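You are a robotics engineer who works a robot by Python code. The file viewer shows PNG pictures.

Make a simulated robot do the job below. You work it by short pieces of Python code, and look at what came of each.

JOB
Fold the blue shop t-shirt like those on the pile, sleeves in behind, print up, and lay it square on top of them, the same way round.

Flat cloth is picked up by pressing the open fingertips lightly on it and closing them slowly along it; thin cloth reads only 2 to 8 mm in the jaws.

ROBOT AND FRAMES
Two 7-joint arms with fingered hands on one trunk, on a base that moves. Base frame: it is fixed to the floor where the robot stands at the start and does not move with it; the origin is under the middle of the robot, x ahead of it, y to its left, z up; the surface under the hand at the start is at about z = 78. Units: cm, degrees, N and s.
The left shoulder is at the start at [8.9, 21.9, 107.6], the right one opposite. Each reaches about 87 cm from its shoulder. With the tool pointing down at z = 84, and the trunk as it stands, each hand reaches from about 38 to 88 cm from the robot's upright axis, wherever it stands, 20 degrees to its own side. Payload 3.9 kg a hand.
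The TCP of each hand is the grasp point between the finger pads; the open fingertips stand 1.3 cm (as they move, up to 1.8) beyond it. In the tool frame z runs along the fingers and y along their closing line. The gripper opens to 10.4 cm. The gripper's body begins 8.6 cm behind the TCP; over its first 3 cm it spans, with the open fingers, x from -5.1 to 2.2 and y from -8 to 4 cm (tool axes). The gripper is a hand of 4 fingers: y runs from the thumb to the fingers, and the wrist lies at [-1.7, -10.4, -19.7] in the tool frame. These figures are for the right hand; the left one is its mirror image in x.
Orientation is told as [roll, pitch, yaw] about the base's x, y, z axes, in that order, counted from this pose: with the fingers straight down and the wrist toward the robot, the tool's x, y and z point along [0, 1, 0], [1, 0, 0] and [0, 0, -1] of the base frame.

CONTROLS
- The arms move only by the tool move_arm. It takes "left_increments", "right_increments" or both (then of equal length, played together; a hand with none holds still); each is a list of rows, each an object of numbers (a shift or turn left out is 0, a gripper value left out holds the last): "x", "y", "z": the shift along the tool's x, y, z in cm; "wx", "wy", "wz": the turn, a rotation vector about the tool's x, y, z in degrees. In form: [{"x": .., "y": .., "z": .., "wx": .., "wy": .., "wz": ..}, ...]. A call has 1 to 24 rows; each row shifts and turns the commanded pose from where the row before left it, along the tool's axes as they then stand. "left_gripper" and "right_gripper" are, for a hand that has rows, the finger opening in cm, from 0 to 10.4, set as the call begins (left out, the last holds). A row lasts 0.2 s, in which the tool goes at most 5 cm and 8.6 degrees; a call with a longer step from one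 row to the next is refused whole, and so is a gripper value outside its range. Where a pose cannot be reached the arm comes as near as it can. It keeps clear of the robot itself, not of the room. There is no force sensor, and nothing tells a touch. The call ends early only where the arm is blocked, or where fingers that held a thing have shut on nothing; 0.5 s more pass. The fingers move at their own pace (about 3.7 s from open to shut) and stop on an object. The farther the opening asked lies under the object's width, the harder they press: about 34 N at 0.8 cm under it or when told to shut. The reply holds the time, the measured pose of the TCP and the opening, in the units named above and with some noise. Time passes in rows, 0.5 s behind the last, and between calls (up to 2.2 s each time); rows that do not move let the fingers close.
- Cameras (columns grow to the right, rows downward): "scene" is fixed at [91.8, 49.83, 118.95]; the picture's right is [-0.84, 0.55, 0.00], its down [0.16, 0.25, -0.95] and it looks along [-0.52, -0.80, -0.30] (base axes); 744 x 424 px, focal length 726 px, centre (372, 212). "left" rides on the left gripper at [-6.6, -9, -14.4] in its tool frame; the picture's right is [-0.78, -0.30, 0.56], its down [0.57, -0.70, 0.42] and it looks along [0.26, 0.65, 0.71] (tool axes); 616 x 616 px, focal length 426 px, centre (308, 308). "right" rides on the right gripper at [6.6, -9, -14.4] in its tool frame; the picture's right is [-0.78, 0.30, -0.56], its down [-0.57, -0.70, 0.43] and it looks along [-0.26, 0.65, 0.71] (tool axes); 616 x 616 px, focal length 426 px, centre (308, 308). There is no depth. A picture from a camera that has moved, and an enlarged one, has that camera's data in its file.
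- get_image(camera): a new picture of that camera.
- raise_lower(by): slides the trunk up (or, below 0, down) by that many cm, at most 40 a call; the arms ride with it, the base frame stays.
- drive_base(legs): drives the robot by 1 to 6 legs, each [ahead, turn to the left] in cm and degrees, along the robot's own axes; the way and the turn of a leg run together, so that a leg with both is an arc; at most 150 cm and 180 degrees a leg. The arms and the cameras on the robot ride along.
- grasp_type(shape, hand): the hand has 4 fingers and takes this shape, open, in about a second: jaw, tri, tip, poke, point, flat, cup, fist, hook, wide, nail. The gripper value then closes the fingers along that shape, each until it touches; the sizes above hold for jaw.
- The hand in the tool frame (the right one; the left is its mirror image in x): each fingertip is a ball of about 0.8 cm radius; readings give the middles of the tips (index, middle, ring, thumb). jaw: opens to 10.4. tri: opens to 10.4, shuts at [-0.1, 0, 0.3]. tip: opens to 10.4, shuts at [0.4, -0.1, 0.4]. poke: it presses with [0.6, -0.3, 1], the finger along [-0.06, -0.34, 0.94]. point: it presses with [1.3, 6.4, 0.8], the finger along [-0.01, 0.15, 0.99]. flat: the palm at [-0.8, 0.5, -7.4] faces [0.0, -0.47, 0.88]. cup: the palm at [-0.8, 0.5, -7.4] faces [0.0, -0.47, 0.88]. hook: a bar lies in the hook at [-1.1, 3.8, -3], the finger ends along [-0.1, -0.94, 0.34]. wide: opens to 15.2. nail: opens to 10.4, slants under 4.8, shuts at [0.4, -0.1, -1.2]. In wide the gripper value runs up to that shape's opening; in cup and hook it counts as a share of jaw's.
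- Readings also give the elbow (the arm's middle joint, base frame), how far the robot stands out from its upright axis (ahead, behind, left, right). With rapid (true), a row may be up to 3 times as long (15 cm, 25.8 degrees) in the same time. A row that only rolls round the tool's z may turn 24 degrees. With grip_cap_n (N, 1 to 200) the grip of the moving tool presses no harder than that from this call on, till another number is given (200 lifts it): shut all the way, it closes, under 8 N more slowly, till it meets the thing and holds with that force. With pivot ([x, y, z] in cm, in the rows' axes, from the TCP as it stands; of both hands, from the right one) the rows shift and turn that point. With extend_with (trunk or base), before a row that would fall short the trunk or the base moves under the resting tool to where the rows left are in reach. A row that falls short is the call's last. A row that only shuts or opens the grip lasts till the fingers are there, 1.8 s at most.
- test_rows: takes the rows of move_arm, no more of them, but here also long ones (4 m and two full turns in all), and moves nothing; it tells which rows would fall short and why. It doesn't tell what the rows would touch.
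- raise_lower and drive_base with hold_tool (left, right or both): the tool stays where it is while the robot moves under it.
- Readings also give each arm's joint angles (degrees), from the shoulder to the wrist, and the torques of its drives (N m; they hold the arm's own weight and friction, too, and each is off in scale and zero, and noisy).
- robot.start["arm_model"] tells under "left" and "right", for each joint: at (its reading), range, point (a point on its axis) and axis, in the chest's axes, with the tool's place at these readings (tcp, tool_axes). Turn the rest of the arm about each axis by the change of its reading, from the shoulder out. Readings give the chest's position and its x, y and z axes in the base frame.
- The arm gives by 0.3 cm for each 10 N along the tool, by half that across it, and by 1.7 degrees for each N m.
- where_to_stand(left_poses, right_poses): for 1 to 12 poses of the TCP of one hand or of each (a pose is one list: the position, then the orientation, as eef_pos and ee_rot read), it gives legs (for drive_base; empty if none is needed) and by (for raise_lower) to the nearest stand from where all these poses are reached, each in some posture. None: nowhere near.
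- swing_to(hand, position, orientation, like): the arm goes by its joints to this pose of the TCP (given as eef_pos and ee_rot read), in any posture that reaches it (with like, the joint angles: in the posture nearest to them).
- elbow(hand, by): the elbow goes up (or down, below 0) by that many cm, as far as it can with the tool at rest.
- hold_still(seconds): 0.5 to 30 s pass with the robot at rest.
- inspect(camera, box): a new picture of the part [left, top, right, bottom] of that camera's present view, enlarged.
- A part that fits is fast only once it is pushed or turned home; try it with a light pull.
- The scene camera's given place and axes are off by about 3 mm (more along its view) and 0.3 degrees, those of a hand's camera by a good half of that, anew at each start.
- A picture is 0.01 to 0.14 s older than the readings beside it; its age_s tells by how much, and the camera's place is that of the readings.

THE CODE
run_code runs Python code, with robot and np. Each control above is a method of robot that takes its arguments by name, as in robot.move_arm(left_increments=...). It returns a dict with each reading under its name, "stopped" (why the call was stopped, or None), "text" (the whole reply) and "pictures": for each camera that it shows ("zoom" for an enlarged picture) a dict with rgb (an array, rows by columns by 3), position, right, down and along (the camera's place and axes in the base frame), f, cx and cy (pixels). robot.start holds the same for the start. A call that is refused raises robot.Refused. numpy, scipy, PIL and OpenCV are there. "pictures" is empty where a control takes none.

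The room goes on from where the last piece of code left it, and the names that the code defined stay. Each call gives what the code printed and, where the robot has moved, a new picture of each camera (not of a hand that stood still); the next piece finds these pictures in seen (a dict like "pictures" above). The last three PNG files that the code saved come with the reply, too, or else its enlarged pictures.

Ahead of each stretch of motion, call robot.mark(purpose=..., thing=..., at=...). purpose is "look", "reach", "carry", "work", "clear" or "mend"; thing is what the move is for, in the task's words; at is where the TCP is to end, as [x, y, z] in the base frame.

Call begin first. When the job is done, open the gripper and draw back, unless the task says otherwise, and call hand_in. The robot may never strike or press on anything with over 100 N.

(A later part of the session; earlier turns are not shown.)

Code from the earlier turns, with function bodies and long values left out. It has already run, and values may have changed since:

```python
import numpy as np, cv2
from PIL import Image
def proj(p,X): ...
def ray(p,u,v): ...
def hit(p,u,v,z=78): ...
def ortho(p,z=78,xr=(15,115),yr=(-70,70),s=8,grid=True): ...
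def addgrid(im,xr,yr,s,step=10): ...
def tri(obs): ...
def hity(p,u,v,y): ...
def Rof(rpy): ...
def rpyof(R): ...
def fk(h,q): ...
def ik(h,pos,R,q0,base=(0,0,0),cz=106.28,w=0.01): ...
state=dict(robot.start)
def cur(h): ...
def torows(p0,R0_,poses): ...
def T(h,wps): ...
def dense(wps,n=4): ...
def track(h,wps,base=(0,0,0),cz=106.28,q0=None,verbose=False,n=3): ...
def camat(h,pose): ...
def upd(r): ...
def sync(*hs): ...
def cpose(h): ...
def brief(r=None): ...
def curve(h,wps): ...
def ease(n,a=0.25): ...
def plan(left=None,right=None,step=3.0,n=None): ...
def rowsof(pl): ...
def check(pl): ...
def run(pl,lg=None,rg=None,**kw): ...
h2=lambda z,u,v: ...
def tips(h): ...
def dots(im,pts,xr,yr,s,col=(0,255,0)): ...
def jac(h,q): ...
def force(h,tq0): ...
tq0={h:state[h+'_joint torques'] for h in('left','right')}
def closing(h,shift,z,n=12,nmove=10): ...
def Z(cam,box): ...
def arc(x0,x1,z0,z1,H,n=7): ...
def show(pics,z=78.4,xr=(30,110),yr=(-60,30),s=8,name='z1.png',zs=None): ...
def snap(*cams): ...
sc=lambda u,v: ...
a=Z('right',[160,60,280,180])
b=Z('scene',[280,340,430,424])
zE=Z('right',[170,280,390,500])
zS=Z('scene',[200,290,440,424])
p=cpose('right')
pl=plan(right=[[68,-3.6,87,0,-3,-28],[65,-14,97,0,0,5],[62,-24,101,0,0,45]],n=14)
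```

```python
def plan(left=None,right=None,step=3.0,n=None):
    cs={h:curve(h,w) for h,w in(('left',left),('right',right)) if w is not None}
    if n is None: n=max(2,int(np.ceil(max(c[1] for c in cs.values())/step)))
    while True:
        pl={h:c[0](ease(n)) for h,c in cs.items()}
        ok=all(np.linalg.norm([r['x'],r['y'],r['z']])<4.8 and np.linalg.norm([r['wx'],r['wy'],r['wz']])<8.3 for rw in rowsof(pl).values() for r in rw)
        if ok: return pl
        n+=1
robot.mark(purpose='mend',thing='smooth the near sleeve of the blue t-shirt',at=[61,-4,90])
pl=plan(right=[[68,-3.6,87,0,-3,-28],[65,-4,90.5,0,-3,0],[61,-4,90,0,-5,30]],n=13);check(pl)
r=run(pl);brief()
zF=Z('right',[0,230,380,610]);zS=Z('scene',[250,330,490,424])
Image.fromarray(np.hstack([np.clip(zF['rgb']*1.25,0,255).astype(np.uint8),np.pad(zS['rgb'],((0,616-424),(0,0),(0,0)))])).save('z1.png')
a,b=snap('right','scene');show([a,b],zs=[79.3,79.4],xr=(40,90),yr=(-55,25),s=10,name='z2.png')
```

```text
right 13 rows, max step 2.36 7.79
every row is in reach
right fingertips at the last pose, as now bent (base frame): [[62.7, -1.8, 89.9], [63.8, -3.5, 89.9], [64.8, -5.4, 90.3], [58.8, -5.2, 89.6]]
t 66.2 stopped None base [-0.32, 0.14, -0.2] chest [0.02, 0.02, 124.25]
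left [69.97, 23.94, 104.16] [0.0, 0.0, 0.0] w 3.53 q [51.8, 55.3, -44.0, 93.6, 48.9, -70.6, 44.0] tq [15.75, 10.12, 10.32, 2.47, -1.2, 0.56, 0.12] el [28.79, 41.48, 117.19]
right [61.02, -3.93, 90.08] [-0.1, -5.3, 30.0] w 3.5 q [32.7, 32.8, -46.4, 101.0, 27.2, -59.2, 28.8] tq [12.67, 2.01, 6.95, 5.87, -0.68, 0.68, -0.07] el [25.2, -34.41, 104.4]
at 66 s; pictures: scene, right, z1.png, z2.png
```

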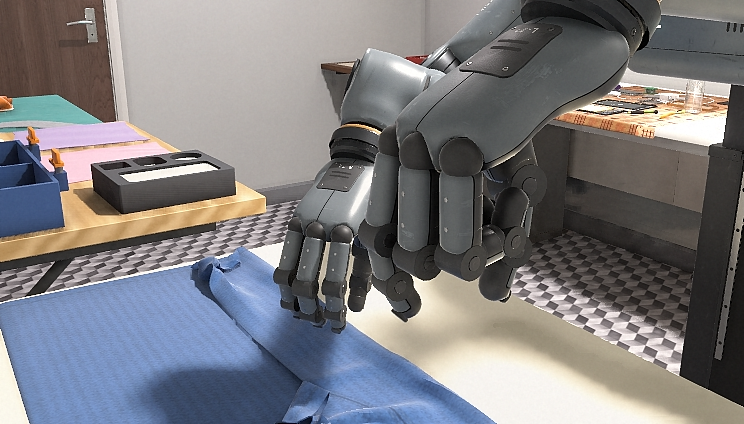

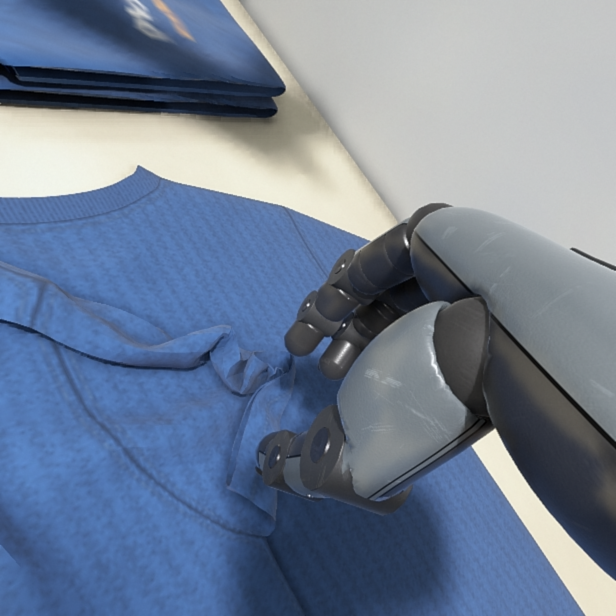

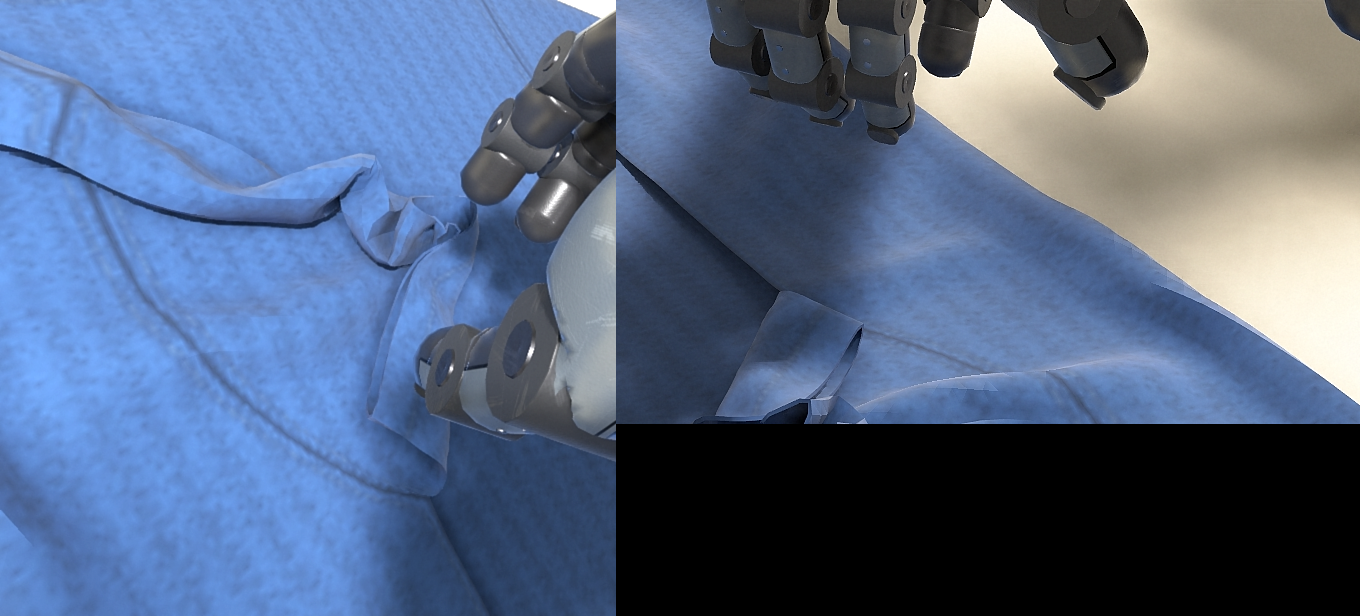

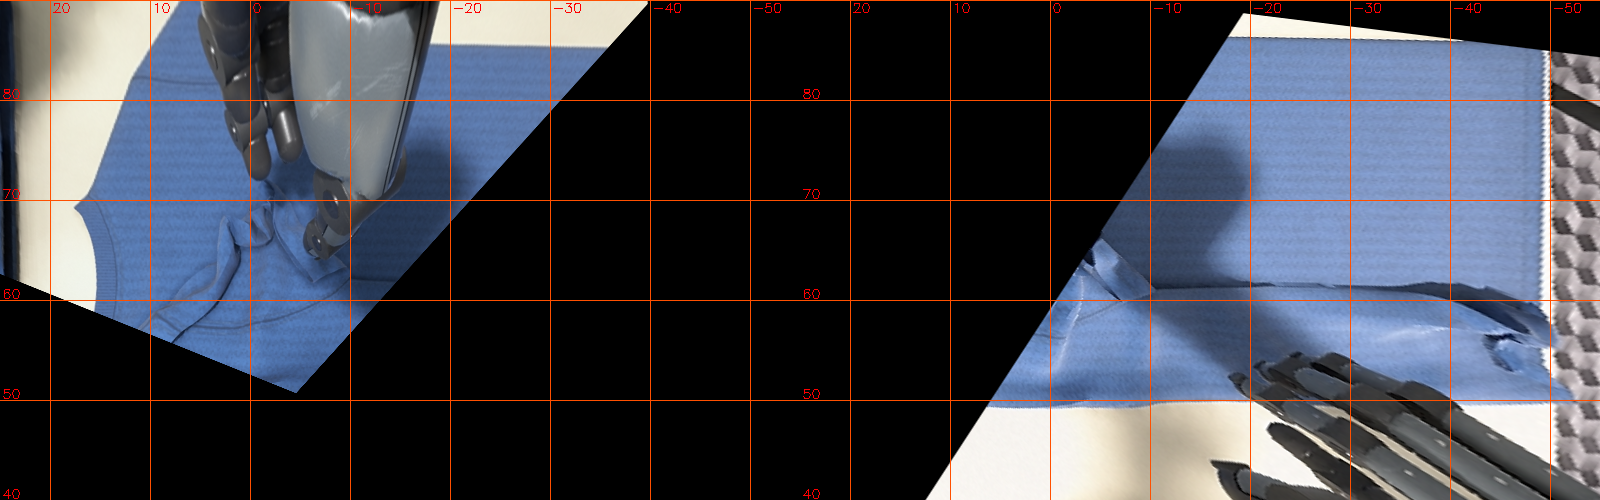

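```python
def spread_pose(Pth,w,yaw,gap=0.3):
    sp=w+1.65;tz=np.interp(w,[0,5.5,10.4],[0.3,0.3,0.1])
    pitch=-np.degrees(np.arcsin((gap+0.42-tz)/sp))
    R=Rof([0,pitch,yaw]);return np.r_[np.array(Pth)-R@np.array([0,-sp/2,tz]),0,pitch,yaw]
Pth=[61.3,-1.9,79.1];yaw=25
p0=spread_pose(Pth,1.3,yaw);print(p0)
robot.mark(purpose='mend',thing='smooth the near sleeve of the blue t-shirt',at=p0[:3].tolist())
up=p0+[0,0,1.3,0,0,0]
r=run(plan(right=[p0+[-0.3,-0.5,5,0,0,0],up],n=7),rg=1.3)
tq={'right':state['right_joint torques']}
r=run(plan(right=[p0],n=3));print(state['right_eef_pos'],force('right',tq['right']).round(1),tips('right').round(2))
```

```text
[62.584476   -1.30103901 79.60694393  0.         -8.18517802 25.        ]
[62.62, -1.16, 79.82] [ 0.3 -0.1  1.1] [[63.57  0.16 79.66]
 [64.45 -1.51 79.6 ]
 [65.27 -3.31 80.05]
 [61.34 -1.74 79.3 ]]
at 69 s; pictures: scene, right
```

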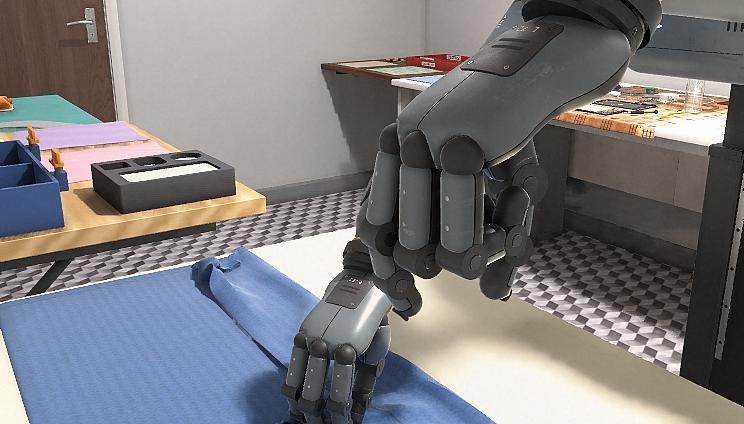

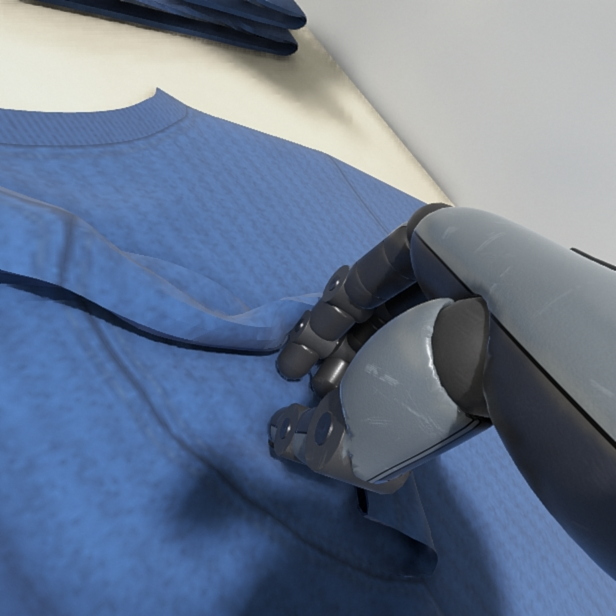

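```python
Pth=[61.3,-1.9,78.55]
r=run(plan(right=[spread_pose(Pth,1.3,yaw,0.35)],n=2));print(state['right_eef_pos'],force('right',tq['right']).round(1),tips('right').round(2))
ws=[min(10.4,1.3+0.562*(i+1)) for i in range(17)]
r=run({'right':[spread_pose(Pth,w,yaw,0.35) for w in ws]},rg=10.4);print(state['right_eef_pos'],force('right',tq['right']).round(1),tips('right').round(2))
```

```text
[62.63, -1.16, 79.74] [-1.4 -2.1  8. ] [[63.58  0.15 79.6 ]
 [64.46 -1.52 79.54]
 [65.26 -3.32 79.99]
 [61.48 -1.73 79.37]]
[66.73, 0.8, 79.23] [-10.4  -4.8   7.8] [[71.64  4.39 79.3 ]
 [72.65  2.34 79.23]
 [73.65  0.14 79.46]
 [60.6  -2.06 79.14]]
at 74 s; pictures: scene, right
```

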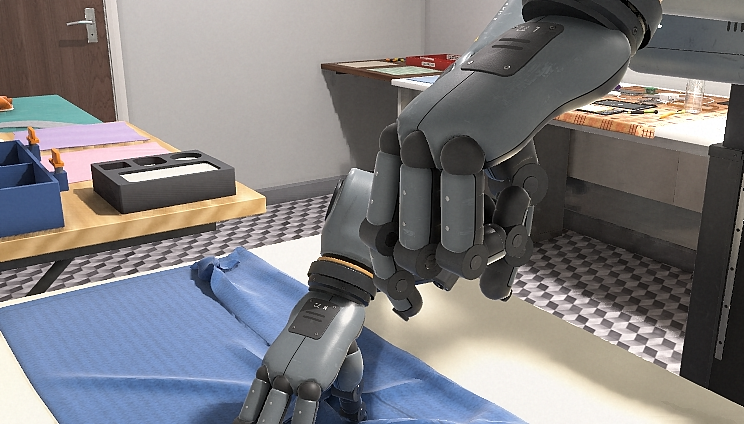

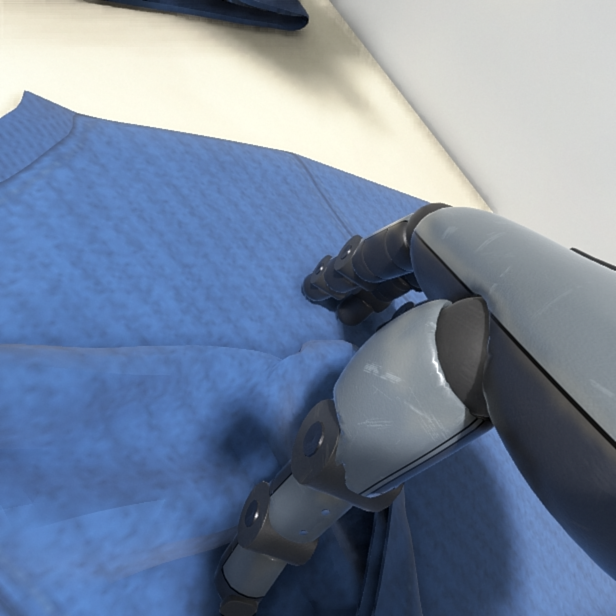

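```python
robot.mark(purpose='clear',thing='near sleeve of the blue t-shirt',at=[62,-28,104])
p=cpose('right')
pl=plan(right=[p+[0,0,5,0,0,0],[64,-12,98,0,0,35],[60,-28,104,0,0,50]],n=14);check(pl)
r=run(pl,rg=9.0);brief()
a,b,c=snap('right','scene','left');show([a,b],zs=[78.7,79.3],xr=(35,110),yr=(-58,28),s=10,name='z2.png')
```

```text
right 14 rows, max step 4.13 3.13
every row is in reach
right fingertips at the last pose, as now bent (base frame): [[62.9, -22.6, 103.8], [64.7, -24.0, 103.7], [66.5, -25.5, 104.0], [55.6, -33.1, 104.3]]
t 77.2 stopped None base [-0.32, 0.14, -0.2] chest [0.03, 0.0, 124.31]
left [69.96, 23.95, 104.16] [0.0, 0.0, 0.0] w 3.53 q [51.8, 55.3, -44.1, 93.5, 48.9, -70.5, 44.1] tq [15.85, 9.89, 10.4, 2.45, -1.23, 0.54, 0.13] el [28.81, 41.51, 117.3]
right [60.02, -27.95, 104.03] [-0.1, -0.4, 50.0] w 9.11 q [31.0, 60.6, -15.5, 102.8, 82.3, -75.0, -19.7] tq [12.78, 8.97, 8.01, 3.22, -0.34, 0.53, -0.03] el [21.61, -45.71, 114.1]
at 77 s; pictures: scene, right, z2.png
```

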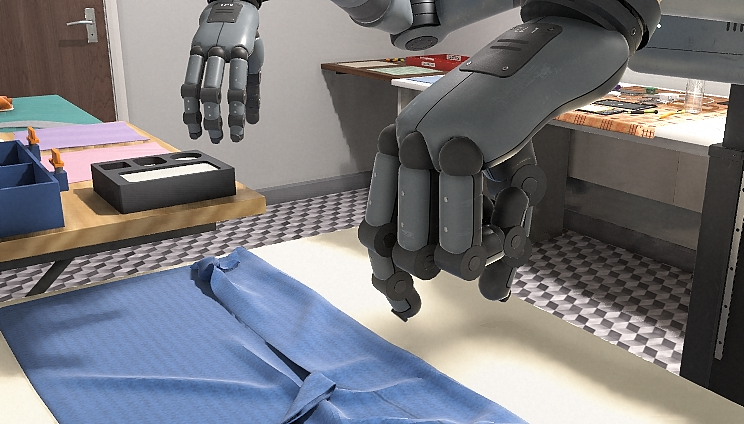

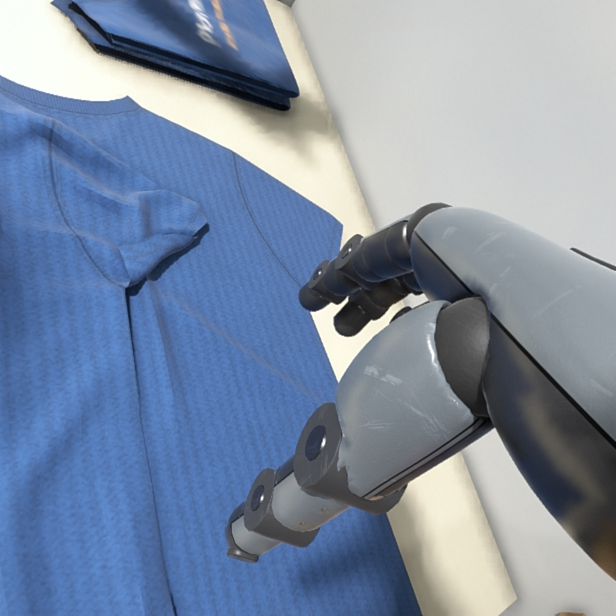

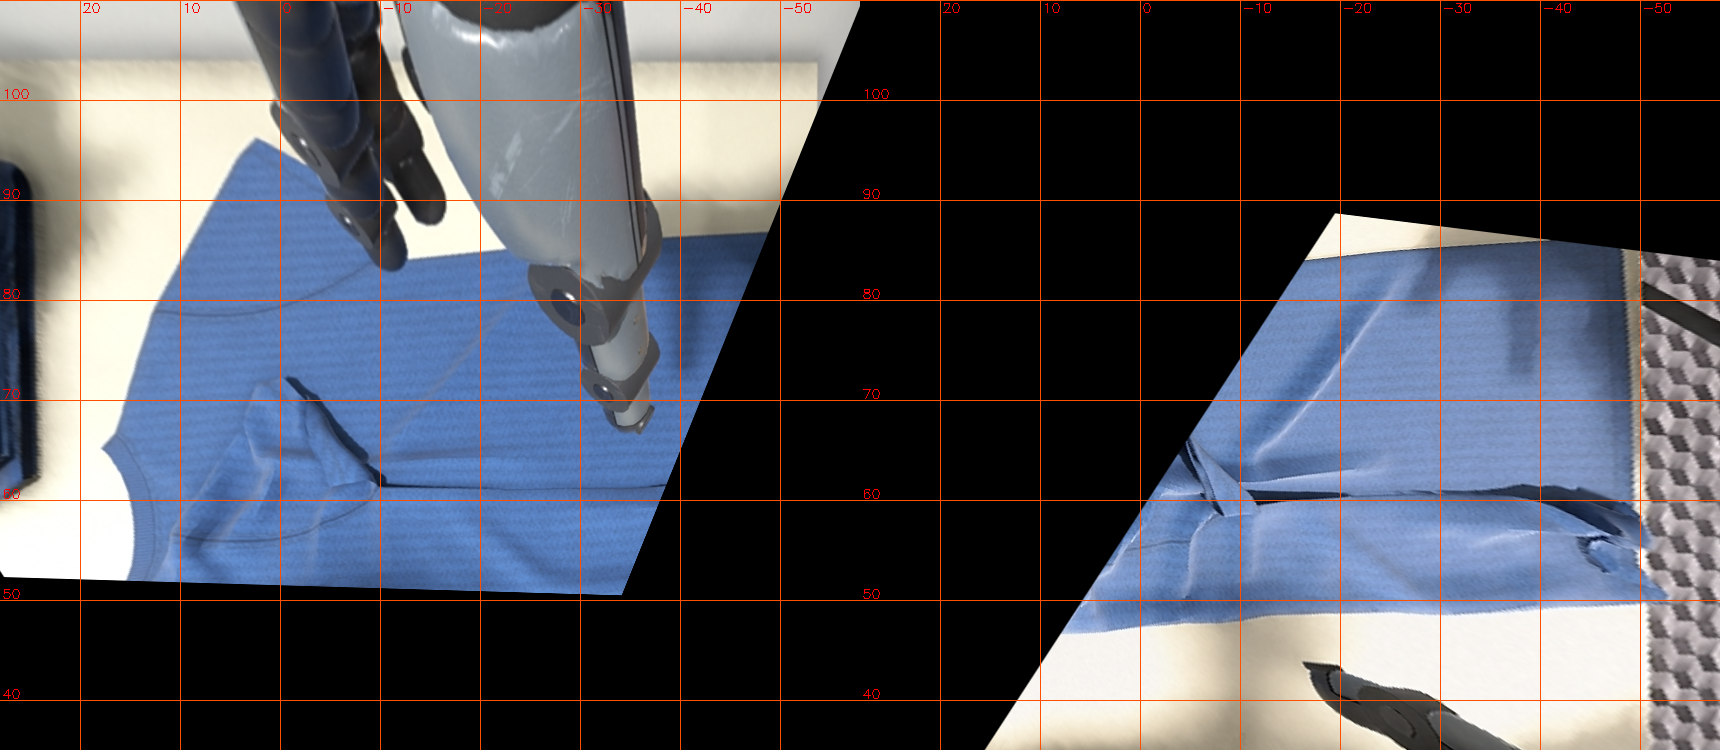

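```python
def summ(r): return 'e%s q4%s q5%s q6%s q7%s'%([float(a[0]) for a in r],[int(a[1][3]) for a in r],[int(a[1][4]) for a in r],[int(a[1][5]) for a in r],[int(a[1][6]) for a in r])
for bx,up in ((17,0),(17,5),(17,10),(20,5),(20,10)):
    print('base',bx,'up',up)
    print(' L',summ(track('left',[[70+bx,24,86+up,0,0,0],[93.3,2,79.4,0,0,10],[96.5,2,80.5,0,0,10],[88,2,90,0,0,5],[76,2,94,0,0,0],[63,2,90,0,0,-5],[56,2,81.5,0,0,-10]],(bx,0,0),106.28+up)))
    for yaw in (0,-45,-90):
        print(' R',yaw,summ(track('right',[[60+bx,-28,90+up,0,0,40],[80,-42,92,0,0,yaw/2],[85,-47,79.4,0,0,yaw],[77,-46,86,0,0,yaw],[68,-46,81.5,0,0,yaw]],(bx,0,0),106.28+up)))
```

```text
base 17 up 0
 L e[0.0, 0.0, 0.0, 0.0, 0.0, 0.0] q4[53, 31, 79, 111, 137, 142] q5[35, 42, 39, 41, 36, 4] q6[-68, -61, -84, -99, -106, -106] q7[64, 56, 63, 69, 78, 61]
 R 0 e[0.0, 0.0, 0.0, 0.0] q4[99, 76, 101, 117] q5[61, 57, 62, 58] q6[-76, -61, -68, -65] q7[22, 9, 18, 19]
 R -45 e[0.0, 0.0, 0.0, 0.0] q4[101, 77, 103, 120] q5[46, 29, 34, 30] q6[-85, -77, -90, -87] q7[46, 63, 66, 70]
 R -90 e[0.0, 0.0, 0.0, 0.0] q4[99, 54, 90, 111] q5[34, 21, 36, 40] q6[-98, -98, -113, -112] q7[66, 98, 108, 118]
base 17 up 5
 L e[0.0, 0.3, 0.0, 0.0, 0.0, 0.0] q4[47, 20, 80, 113, 138, 142] q5[33, 51, 44, 44, 35, 14] q6[-62, -52, -75, -88, -94, -90] q7[65, 57, 70, 77, 87, 89]
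 R 0 e[0.0, 0.0, 0.0, 0.0] q4[99, 72, 99, 114] q5[57, 55, 58, 54] q6[-71, -56, -63, -58] q7[22, 7, 17, 19]
 R -45 e[0.0, 0.0, 0.0, 0.0] q4[101, 73, 100, 116] q5[41, 24, 28, 24] q6[-81, -72, -85, -82] q7[47, 64, 66, 71]
 R -90 e[0.0, 0.0, 0.0, 0.0] q4[98, 49, 84, 105] q5[30, 18, 18, 19] q6[-94, -93, -112, -113] q7[67, 99, 100, 107]
base 17 up 10
 L e[0.1, 1.1, 0.0, 0.0, 0.0, 0.0] q4[36, 20, 81, 114, 137, 138] q5[33, 76, 62, 54, 38, 17] q6[-55, -42, -53, -61, -69, -72] q7[65, 64, 88, 99, 113, 121]
 R 0 e[0.0, 0.0, 0.0, 0.0] q4[97, 66, 96, 110] q5[53, 53, 54, 49] q6[-67, -51, -59, -52] q7[21, 5, 16, 19]
 R -45 e[0.0, 0.0, 0.0, 0.0] q4[99, 67, 97, 111] q5[36, 20, 22, 18] q6[-76, -66, -81, -77] q7[47, 64, 66, 71]
 R -90 e[0.0, 0.0, 0.0, 0.0] q4[97, 39, 81, 100] q5[25, 15, 14, 11] q6[-89, -85, -107, -108] q7[67, 100, 101, 105]
base 20 up 5
 L e[0.0, 0.0, 0.0, 0.0, 0.0, 0.0] q4[61, 47, 87, 117, 141, 142] q5[29, 33, 33, 34, 25, -4] q6[-68, -63, -84, -99, -105, -99] q7[69, 64, 67, 72, 80, 67]
 R 0 e[0.0, 0.0, 0.0, 0.0] q4[106, 81, 105, 119] q5[58, 54, 57, 53] q6[-72, -57, -64, -59] q7[23, 10, 18, 17]
 R -45 e[0.0, 0.0, 0.0, 0.0] q4[108, 82, 107, 122] q5[42, 24, 28, 23] q6[-82, -75, -87, -82] q7[48, 65, 67, 70]
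 R -90 e[0.0, 0.0, 0.0, 0.0] q4[106, 62, 94, 113] q5[30, 17, 27, 26] q6[-96, -98, -113, -112] q7[68, 101, 107, 114]
base 20 up 10
 L e[0.0, 0.0, 0.0, 0.0, 0.0, 0.0] q4[54, 37, 85, 116, 137, 138] q5[27, 33, 30, 29, 17, -1] q6[-62, -56, -79, -94, -98, -89] q7[70, 65, 68, 73, 80, 83]
 R 0 e[0.0, 0.0, 0.0, 0.0] q4[104, 76, 102, 115] q5[53, 52, 53, 49] q6[-67, -52, -59, -53] q7[23, 8, 17, 18]
 R -45 e[0.0, 0.0, 0.0, 0.0] q4[106, 76, 103, 117] q5[36, 19, 22, 16] q6[-77, -69, -82, -77] q7[48, 65, 67, 70]
 R -90 e[0.0, 0.0, 0.0, 0.0] q4[104, 55, 89, 106] q5[25, 13, 12, 9] q6[-91, -92, -110, -109] q7[68, 101, 101, 105]
at 77 s; pictures: none, as the robot has not moved
```

```python
S_before=seen['scene']
robot.mark(purpose='reach',thing='far sleeve and far hem corner of the blue t-shirt',at=[88,24,104])
r=upd(robot.drive_base(legs=[[18,0]]));print(r['text'][:200]);sync();brief()
S_after=snap('scene')[0]
Image.fromarray(np.vstack([S_before['rgb'],S_after['rgb']])).save('z1.png')
```

```text
time: 79.3
left_eef_pos: [87.59, 23.96, 104.2]
left_ee_rot: [0.0, 0.0, 0.0]
left_gripper_width: 3.53
left_shape: tip
left_fingertips: [[-0.89, 2.4, 0.36], [1.08, -0.27, -4.67], [3.08, -0.68, -5.39], [
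t 79.3 stopped None base [17.42, -0.03, 0.0] chest [17.62, -0.0, 124.31]
left [87.59, 23.96, 104.2] [0.0, 0.0, 0.0] w 3.53 q [51.8, 55.3, -44.1, 93.5, 48.9, -70.5, 44.1] tq [15.99, 10.1, 10.49, 2.62, -1.2, 0.54, 0.16] el [46.5, 41.51, 117.31]
right [77.63, -27.86, 104.1] [0.0, 0.0, 50.0] w 9.11 q [31.3, 60.6, -15.8, 102.7, 82.3, -75.4, -19.4] tq [12.5, 9.6, 8.27, 3.61, -0.34, 0.65, 0.01] el [39.41, -45.59, 114.11]
at 79 s; pictures: scene, right, left, z1.png
```

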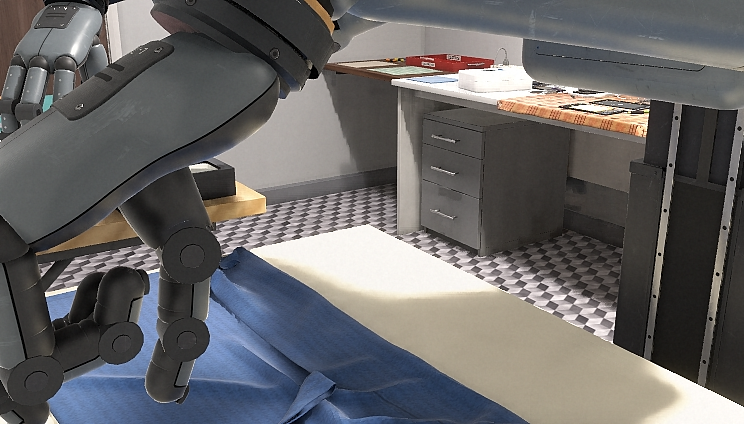

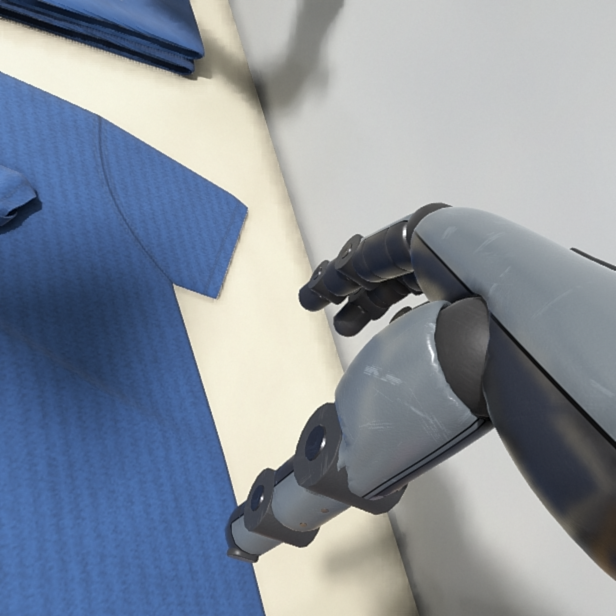

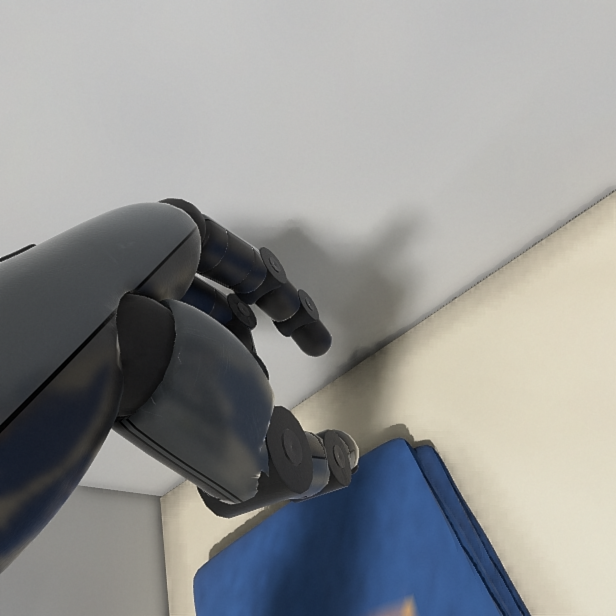

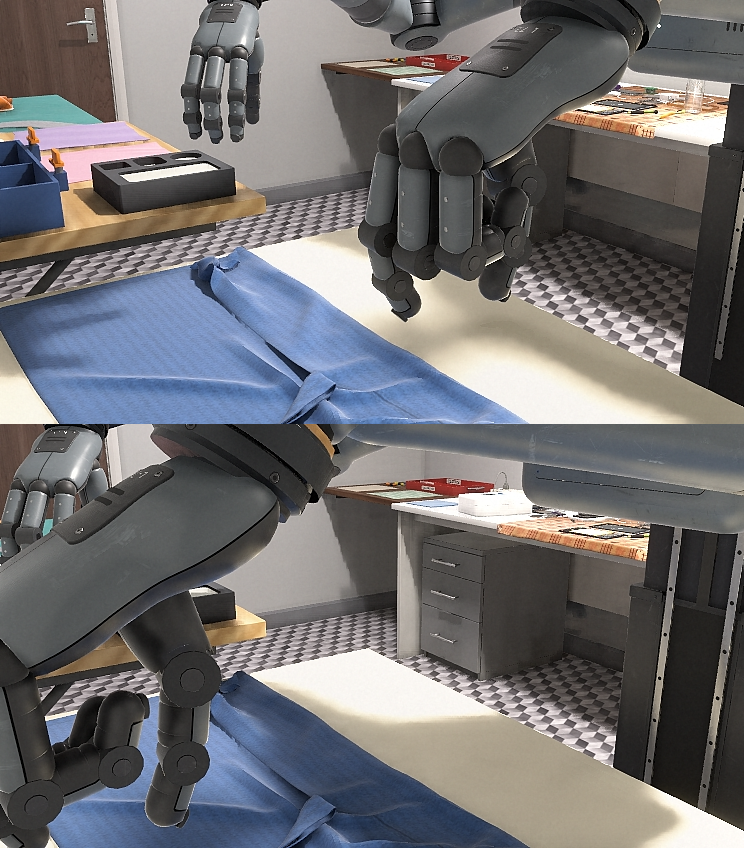

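```python
Sa=dict(S_after);Sa['position']=np.array(S_after['position'])-[17.6,0,0]
print('column corner (robot frame)',tri([(S_before,710,147),(Sa,631,160)]),'rail',tri([(S_before,722,358),(Sa,651,361)]))
R8=seen['right']
for nm,uv in dict(tip=(247,207),low=(217,298),under=(173,284),sh=(101,118),edge=(262,612)).items(): print(nm,hit(R8,*uv,78.3).round(1))
r=upd(robot.raise_lower(by=-12));sync()
r=upd(robot.grasp_type(shape='tri',hand='left'));r=upd(robot.grasp_type(shape='tri',hand='right'))
brief();print(state['left_fingertips'],state['right_fingertips'])
Lh=[93.3,1.9,83,0,0,10];Rh=[84.2,-46,84,0,0,-70]
pl=plan(left=[[91,11,90,0,0,5],Lh],right=[[81,-38,91,0,0,-15],Rh],n=18);check(pl)
for w in pl['right'][::3]: print(w.round(0),ik('right',w[:3],Rof(w[3:]),state['right_joint angles'],(17.6,0,0),112.3)[2][[3,5]].round(0).tolist())
```

```text
column corner (robot frame) (array([ -6.22163244, -10.25618277,  96.58348632]), [0.16025973085919873, 0.1602597308591633]) rail (array([-15.77364621,  -9.34511363,  61.966955  ]), [2.0870909698597795, 2.0870909698597604])
tip [96.4  3.1 78.3]
low [ 88.9 -10.7  78.3]
under [84.1 -9.  78.3]
sh [79.2 13.1 78.3]
edge [ 86.4 -41.4  78.3]
t 83.4 stopped None base [17.41, -0.03, 0.0] chest [17.7, -0.0, 112.29]
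left [87.67, 24.0, 92.17] [0.0, 0.0, 0.0] w 9.98 q [51.9, 55.4, -44.3, 93.5, 49.0, -70.4, 44.1] tq [15.59, 10.25, 10.43, 2.46, -1.18, 0.56, 0.12] el [46.52, 41.5, 105.32]
right [77.67, -27.84, 92.08] [0.1, 0.0, 50.0] w 10.38 q [31.4, 60.6, -15.8, 102.7, 82.4, -75.3, -19.4] tq [12.68, 9.58, 8.44, 3.26, -0.34, 0.63, -0.03] el [39.39, -45.59, 102.09]
[[-1.31, 5.9, 0.31], [1.14, 6.04, 0.41], [3.08, -0.68, -5.39], [0.03, -5.99, 0.1]] [[1.19, 5.79, 0.35], [-1.11, 5.97, 0.44], [-2.99, -0.71, -5.11], [0.0, -6.0, 0.09]]
left 18 rows, max step 1.75 0.73
right 18 rows, max step 1.73 8.21
every row is in reach
left fingertips at the last pose, as now bent (base frame): [[99.3, 1.8, 82.6], [99.0, 4.0, 82.5], [92.1, 4.7, 88.3], [87.4, 0.9, 82.8]]
right fingertips at the last pose, as now bent (base frame): [[87.3, -51.2, 83.5], [85.2, -52.0, 83.4], [81.1, -46.4, 88.9], [82.1, -40.4, 83.7]]
[ 78. -28.  92.   0.   0.  47.] [[39.0, -46.0, 102.0], [72.0, -37.0, 112.0]]
[ 79. -31.  92.   0.   0.  31.] [[38.0, -46.0, 102.0], [70.0, -38.0, 112.0]]
[ 80. -35.  92.   0.   0.   6.] [[37.0, -46.0, 100.0], [70.0, -38.0, 111.0]]
[ 81. -39.  91.   0.   0. -18.] [[39.0, -44.0, 99.0], [71.0, -37.0, 111.0]]
[ 83. -42.  88.   0.   0. -43.] [[41.0, -43.0, 98.0], [74.0, -36.0, 108.0]]
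[ 84. -45.  85.   0.   0. -63.] [[43.0, -41.0, 99.0], [78.0, -37.0, 105.0]]
at 83 s; pictures: scene, right, left
```

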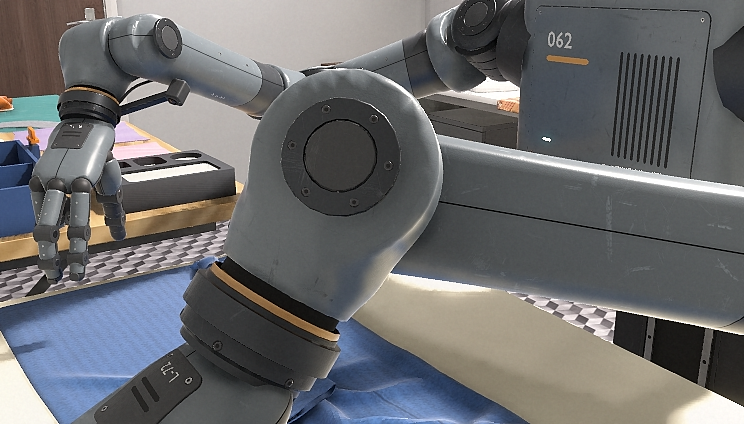

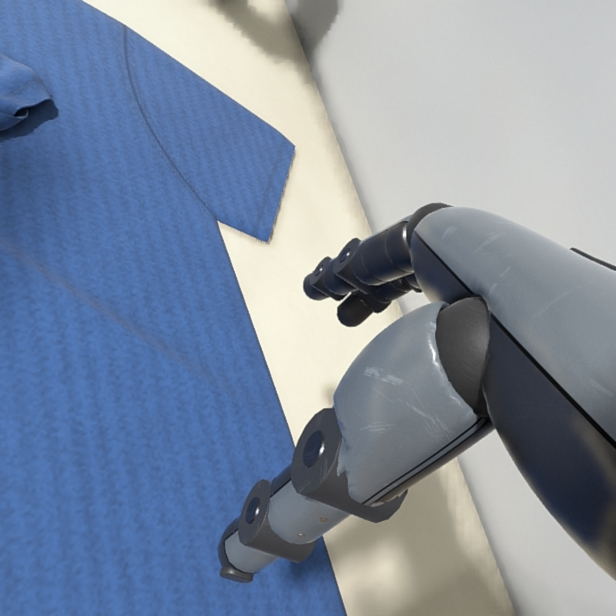

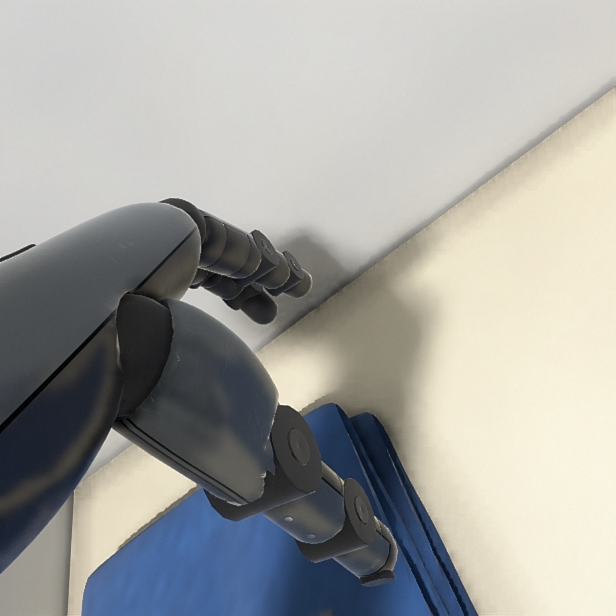

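```python
robot.mark(purpose='reach',thing='far sleeve and far hem corner of the blue t-shirt',at=[92.6,2.2,82])
Lh=[92.6,2.2,82,0,0,10];Rh=[84.0,-46.3,82.5,0,0,-70]
pl=plan(left=[[90.5,11,89,0,0,5],Lh],right=[[81,-38,90,0,0,-15],Rh],n=18)
r=run(pl,lg=3.8,rg=3.8);brief()
a,b=snap('left','right')
A=dots(ortho(a,z=78.35,xr=(78,106),yr=(-14,14),s=22),tips('left')[[0,1,3]],(78,106),(-14,14),22)
B=dots(ortho(b,z=78.45,xr=(70,98),yr=(-58,-30),s=22),tips('right')[[0,1,3]],(70,98),(-58,-30),22)
Image.fromarray(np.hstack([A,B])).save('z1.png')
```

```text
t 87.4 stopped None base [17.41, -0.03, 0.0] chest [17.71, -0.03, 112.39]
left [92.65, 2.17, 81.86] [0.0, 0.3, 9.9] w 3.72 q [65.6, 16.3, -61.3, 55.7, 31.6, -67.1, 66.2] tq [17.69, 5.72, 7.01, 3.39, -1.34, 0.37, 0.16] el [53.4, 22.21, 102.5]
right [84.0, -46.37, 82.41] [0.0, -0.1, -70.1] w 3.66 q [38.1, 45.2, -28.4, 71.8, 18.2, -90.2, 85.3] tq [14.3, 9.51, 6.02, 4.89, -1.01, 0.08, -0.07] el [44.2, -39.48, 98.3]
at 87 s; pictures: scene, right, left, z1.png
```

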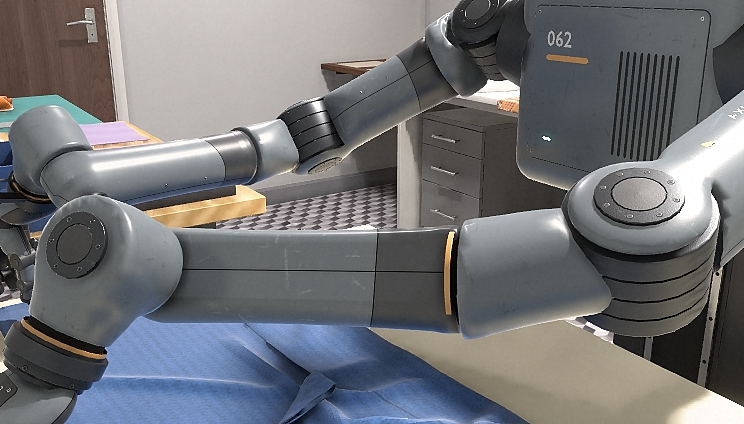

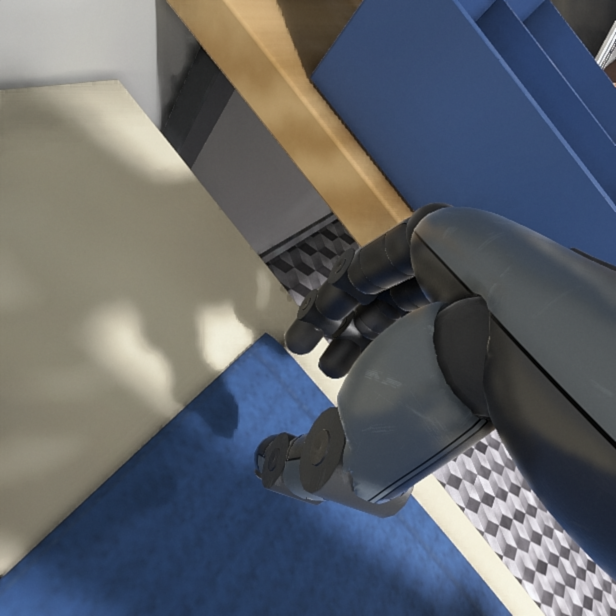

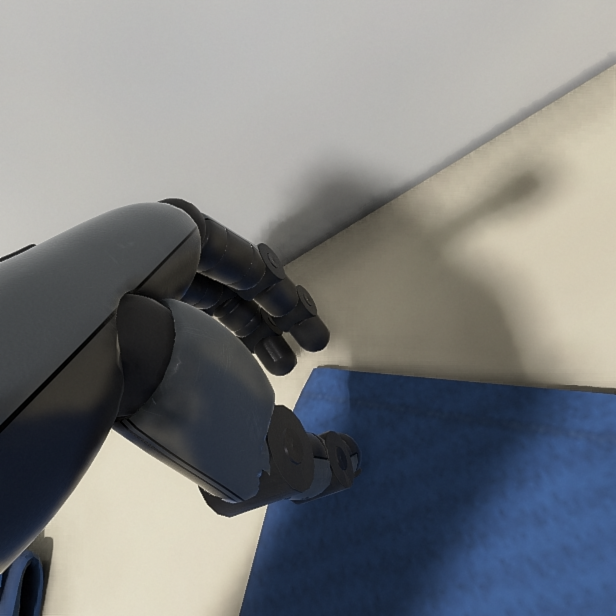

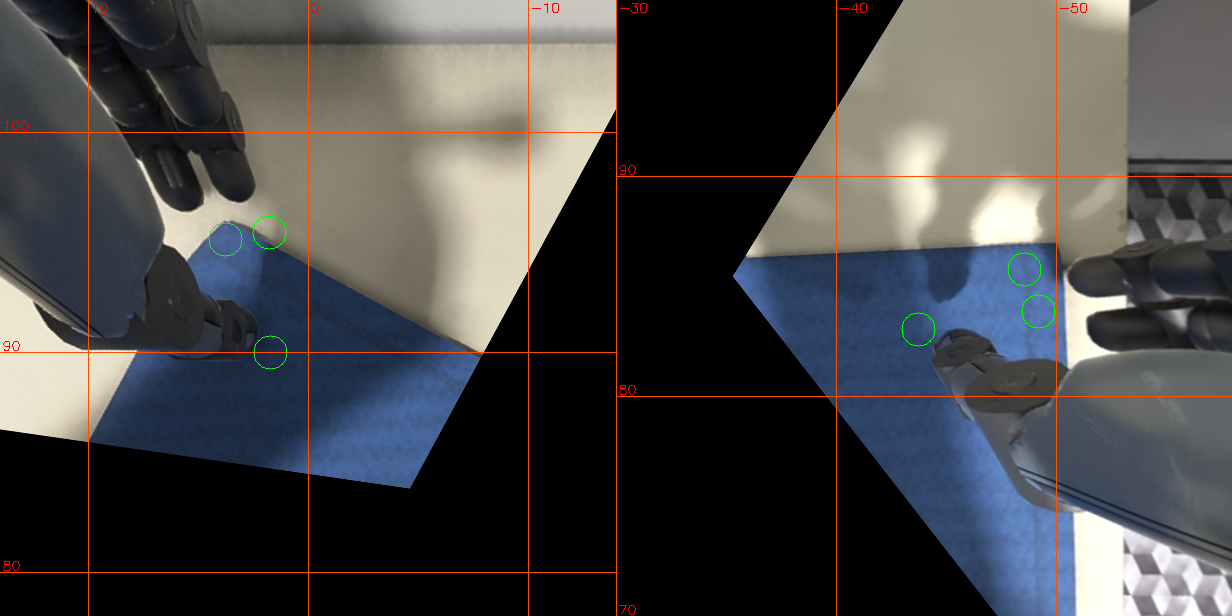

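```python
def press(hs,zs=0.35,Fmin=3.5,maxn=3):
    for i in range(maxn+1):
        todo=[]
        for h in hs:
            F=force(h,tq0[h]);print(h,'cmd z',cpose(h)[2].round(2),state[h+'_eef_pos'],'F',F.round(1))
            if F[2]<Fmin: todo.append(h)
        if not todo or i==maxn: break
        run({h:[cpose(h)-[0,0,zs,0,0,0]] for h in todo})
Lp=np.array([91.7,3.0,80.4,0,0,10]);Rp=np.array([84.1,-46.0,80.4,0,0,-70])
robot.mark(purpose='reach',thing='far sleeve and far hem corner of the blue t-shirt',at=[91.7,3.0,79.2])
r=run(plan(left=[Lp],right=[Rp],n=3))
tq0={h:state[h+'_joint torques'] for h in('left','right')}
r=run(plan(left=[Lp-[0,0,1.3,0,0,0]],right=[Rp-[0,0,1.2,0,0,0]],n=3))
press(['left','right'])
```

```text
left cmd z 79.1 [91.64, 2.98, 79.53] F [ 3.  -0.8  4.7]
right cmd z 79.2 [84.08, -45.97, 79.7] F [-0.8 -0.5  7.5]
at 90 s; pictures: scene, right, left
```

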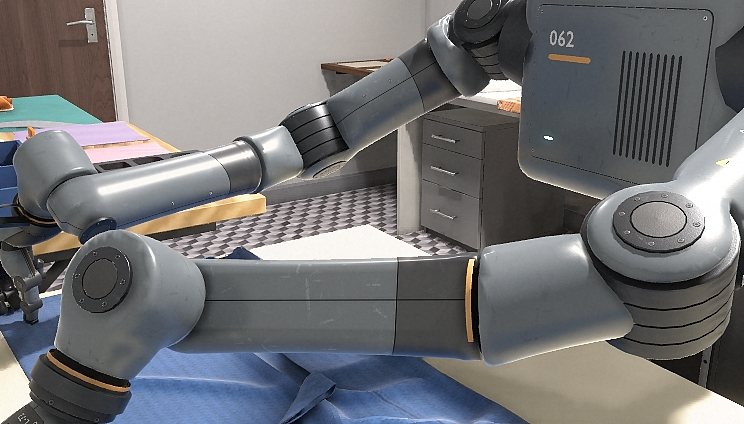

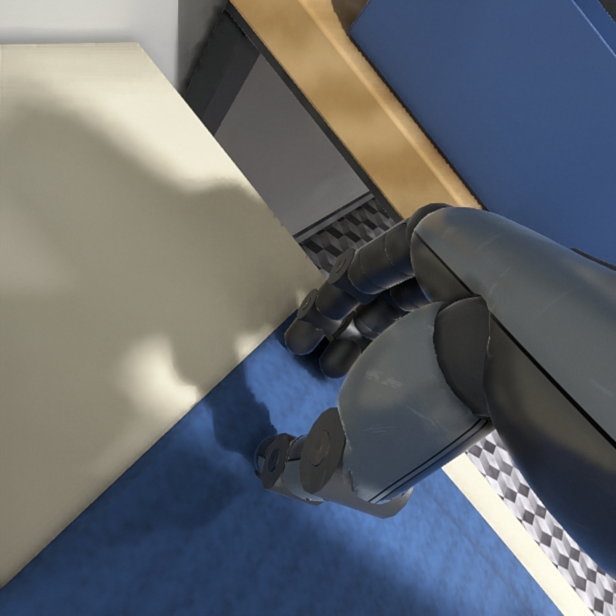

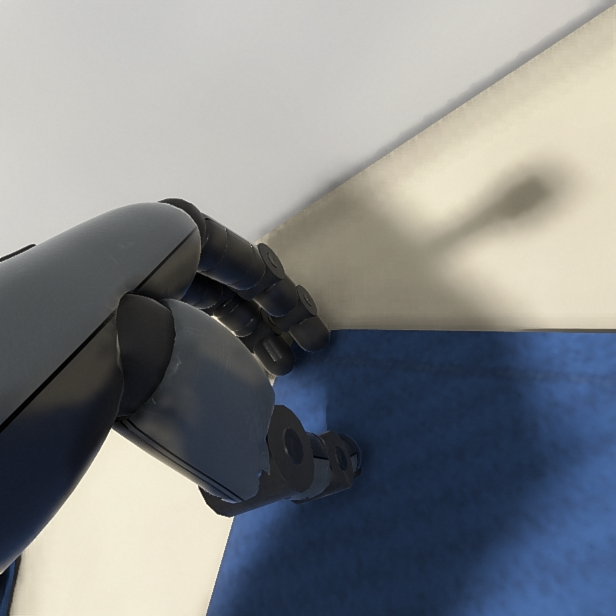

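```python
robot.mark(purpose='work',thing='pinch far sleeve and far hem corner of the blue t-shirt',at=[91.7,3.0,79.1])
r=run({'left':closing('left',0,79.0,n=9),'right':closing('right',-1.2,79.2,n=9,nmove=6)},lg=0,rg=0);brief()
for h in('left','right'): print(force(h,tq0[h]).round(1),state[h+'_fingertips'])
a=Z('left',[240,300,420,480]);b=Z('right',[200,300,380,480])
Image.fromarray(np.clip(np.hstack([a['rgb'],b['rgb']])*1.5,0,255).astype(np.uint8)).save('z1.png')
```

```text
t 91.9 stopped None base [17.41, -0.03, 0.0] chest [17.46, 0.07, 112.4]
left [91.64, 2.84, 79.58] [-0.2, -0.1, 9.7] w 0.0 q [62.4, 17.2, -61.9, 57.7, 29.2, -65.6, 67.7] tq [12.79, 4.32, 4.36, 1.17, -0.25, -0.44, -0.04] el [52.78, 23.11, 101.08]
right [83.62, -44.87, 79.75] [0.3, -0.2, -69.9] w 0.0 q [36.7, 43.7, -30.7, 71.6, 17.3, -88.3, 88.4] tq [9.9, 7.19, 4.19, 2.56, -0.27, -0.15, -0.11] el [43.81, -39.09, 97.31]
[ 0.5 -1.4  8.2] [[-0.74, 0.41, 0.35], [1.11, 0.47, 0.51], [3.08, -0.7, -5.73], [0.21, -0.99, 0.4]]
[-1.5  0.6  9.2] [[0.68, 0.27, 0.37], [-1.09, 0.32, 0.46], [-3.02, -0.65, -5.57], [-0.12, -1.14, 0.33]]
at 93 s; pictures: scene, right, left, z1.png
```

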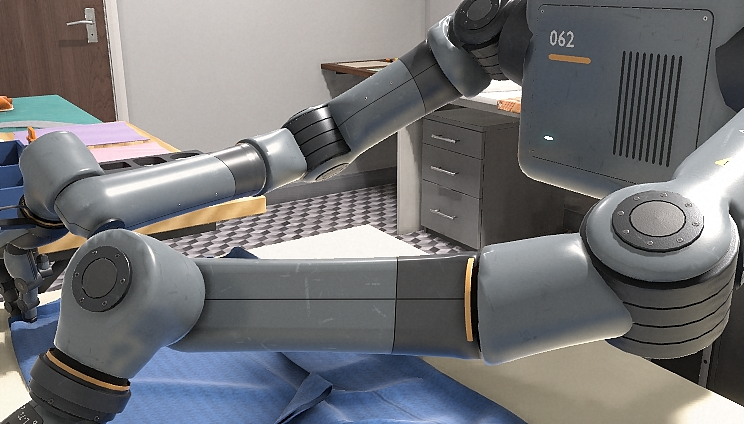

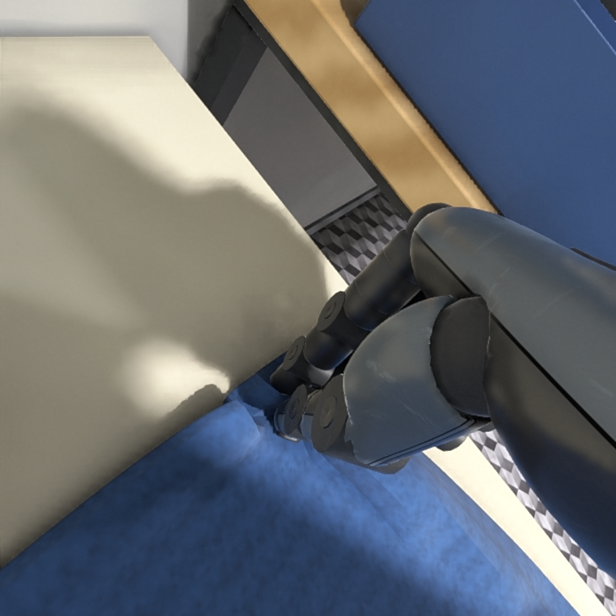

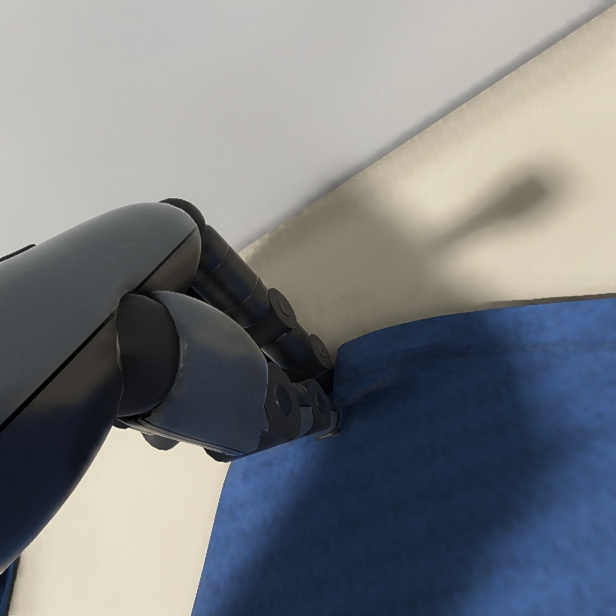

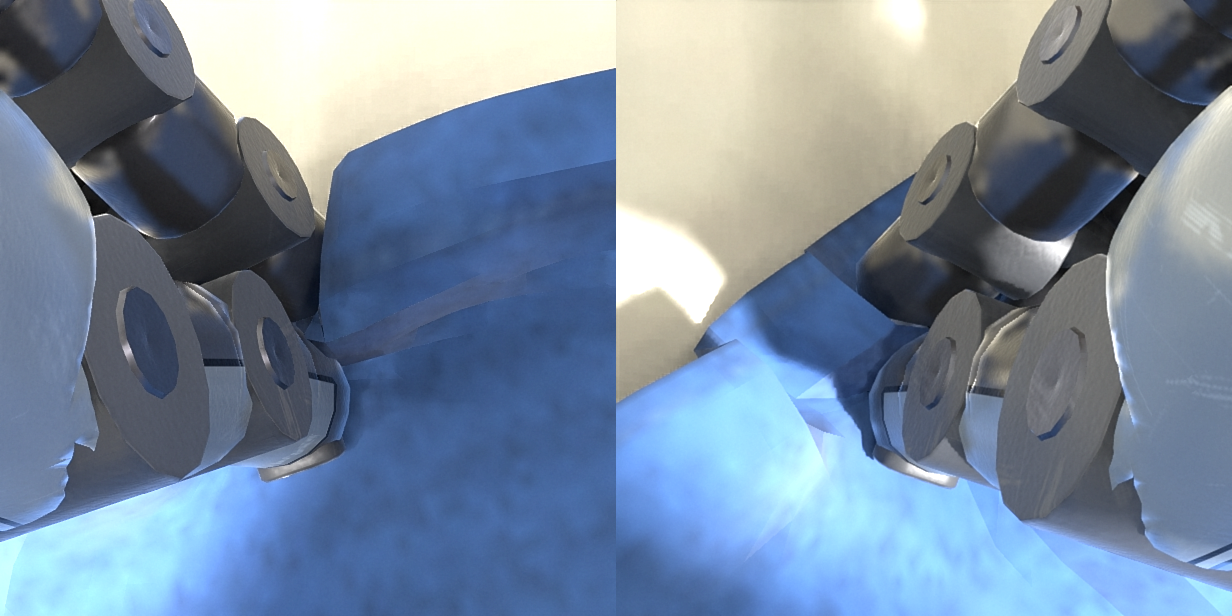

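```python
robot.mark(purpose='work',thing='fold the far side and sleeve of the blue t-shirt in',at=[92.5,3,83.5])
r=run(plan(left=[[92.6,3,81,0,0,10],[92.5,3,83.5,0,0,10]],right=[[83.6,-44.9,80.6,0,0,-70],[83.2,-44.9,82.2,0,0,-70]],n=6));brief()
for h in('left','right'): print(state[h+'_fingertips'])
```

```text
t 94.9 stopped None base [17.41, -0.03, 0.0] chest [17.7, -0.01, 112.35]
left [92.46, 2.99, 83.43] [0.0, 0.2, 9.9] w 0.0 q [65.9, 19.1, -60.8, 59.7, 32.7, -69.2, 66.1] tq [18.49, 5.13, 7.81, 2.93, -1.35, 0.31, 0.11] el [53.6, 23.5, 102.99]
right [83.25, -44.93, 82.06] [0.0, -0.1, -69.9] w 0.0 q [36.5, 45.2, -28.8, 75.5, 17.9, -92.0, 87.1] tq [13.87, 9.56, 6.82, 4.68, -1.0, -0.02, 0.02] el [43.62, -39.7, 97.7]
[[-0.74, 0.41, 0.35], [1.11, 0.47, 0.51], [2.96, -0.45, -6.38], [0.17, -0.91, 0.38]]
[[0.68, 0.27, 0.37], [-1.09, 0.32, 0.46], [-3.02, -0.44, -6.47], [-0.22, -0.95, 0.26]]
at 95 s; pictures: scene, right, left
```

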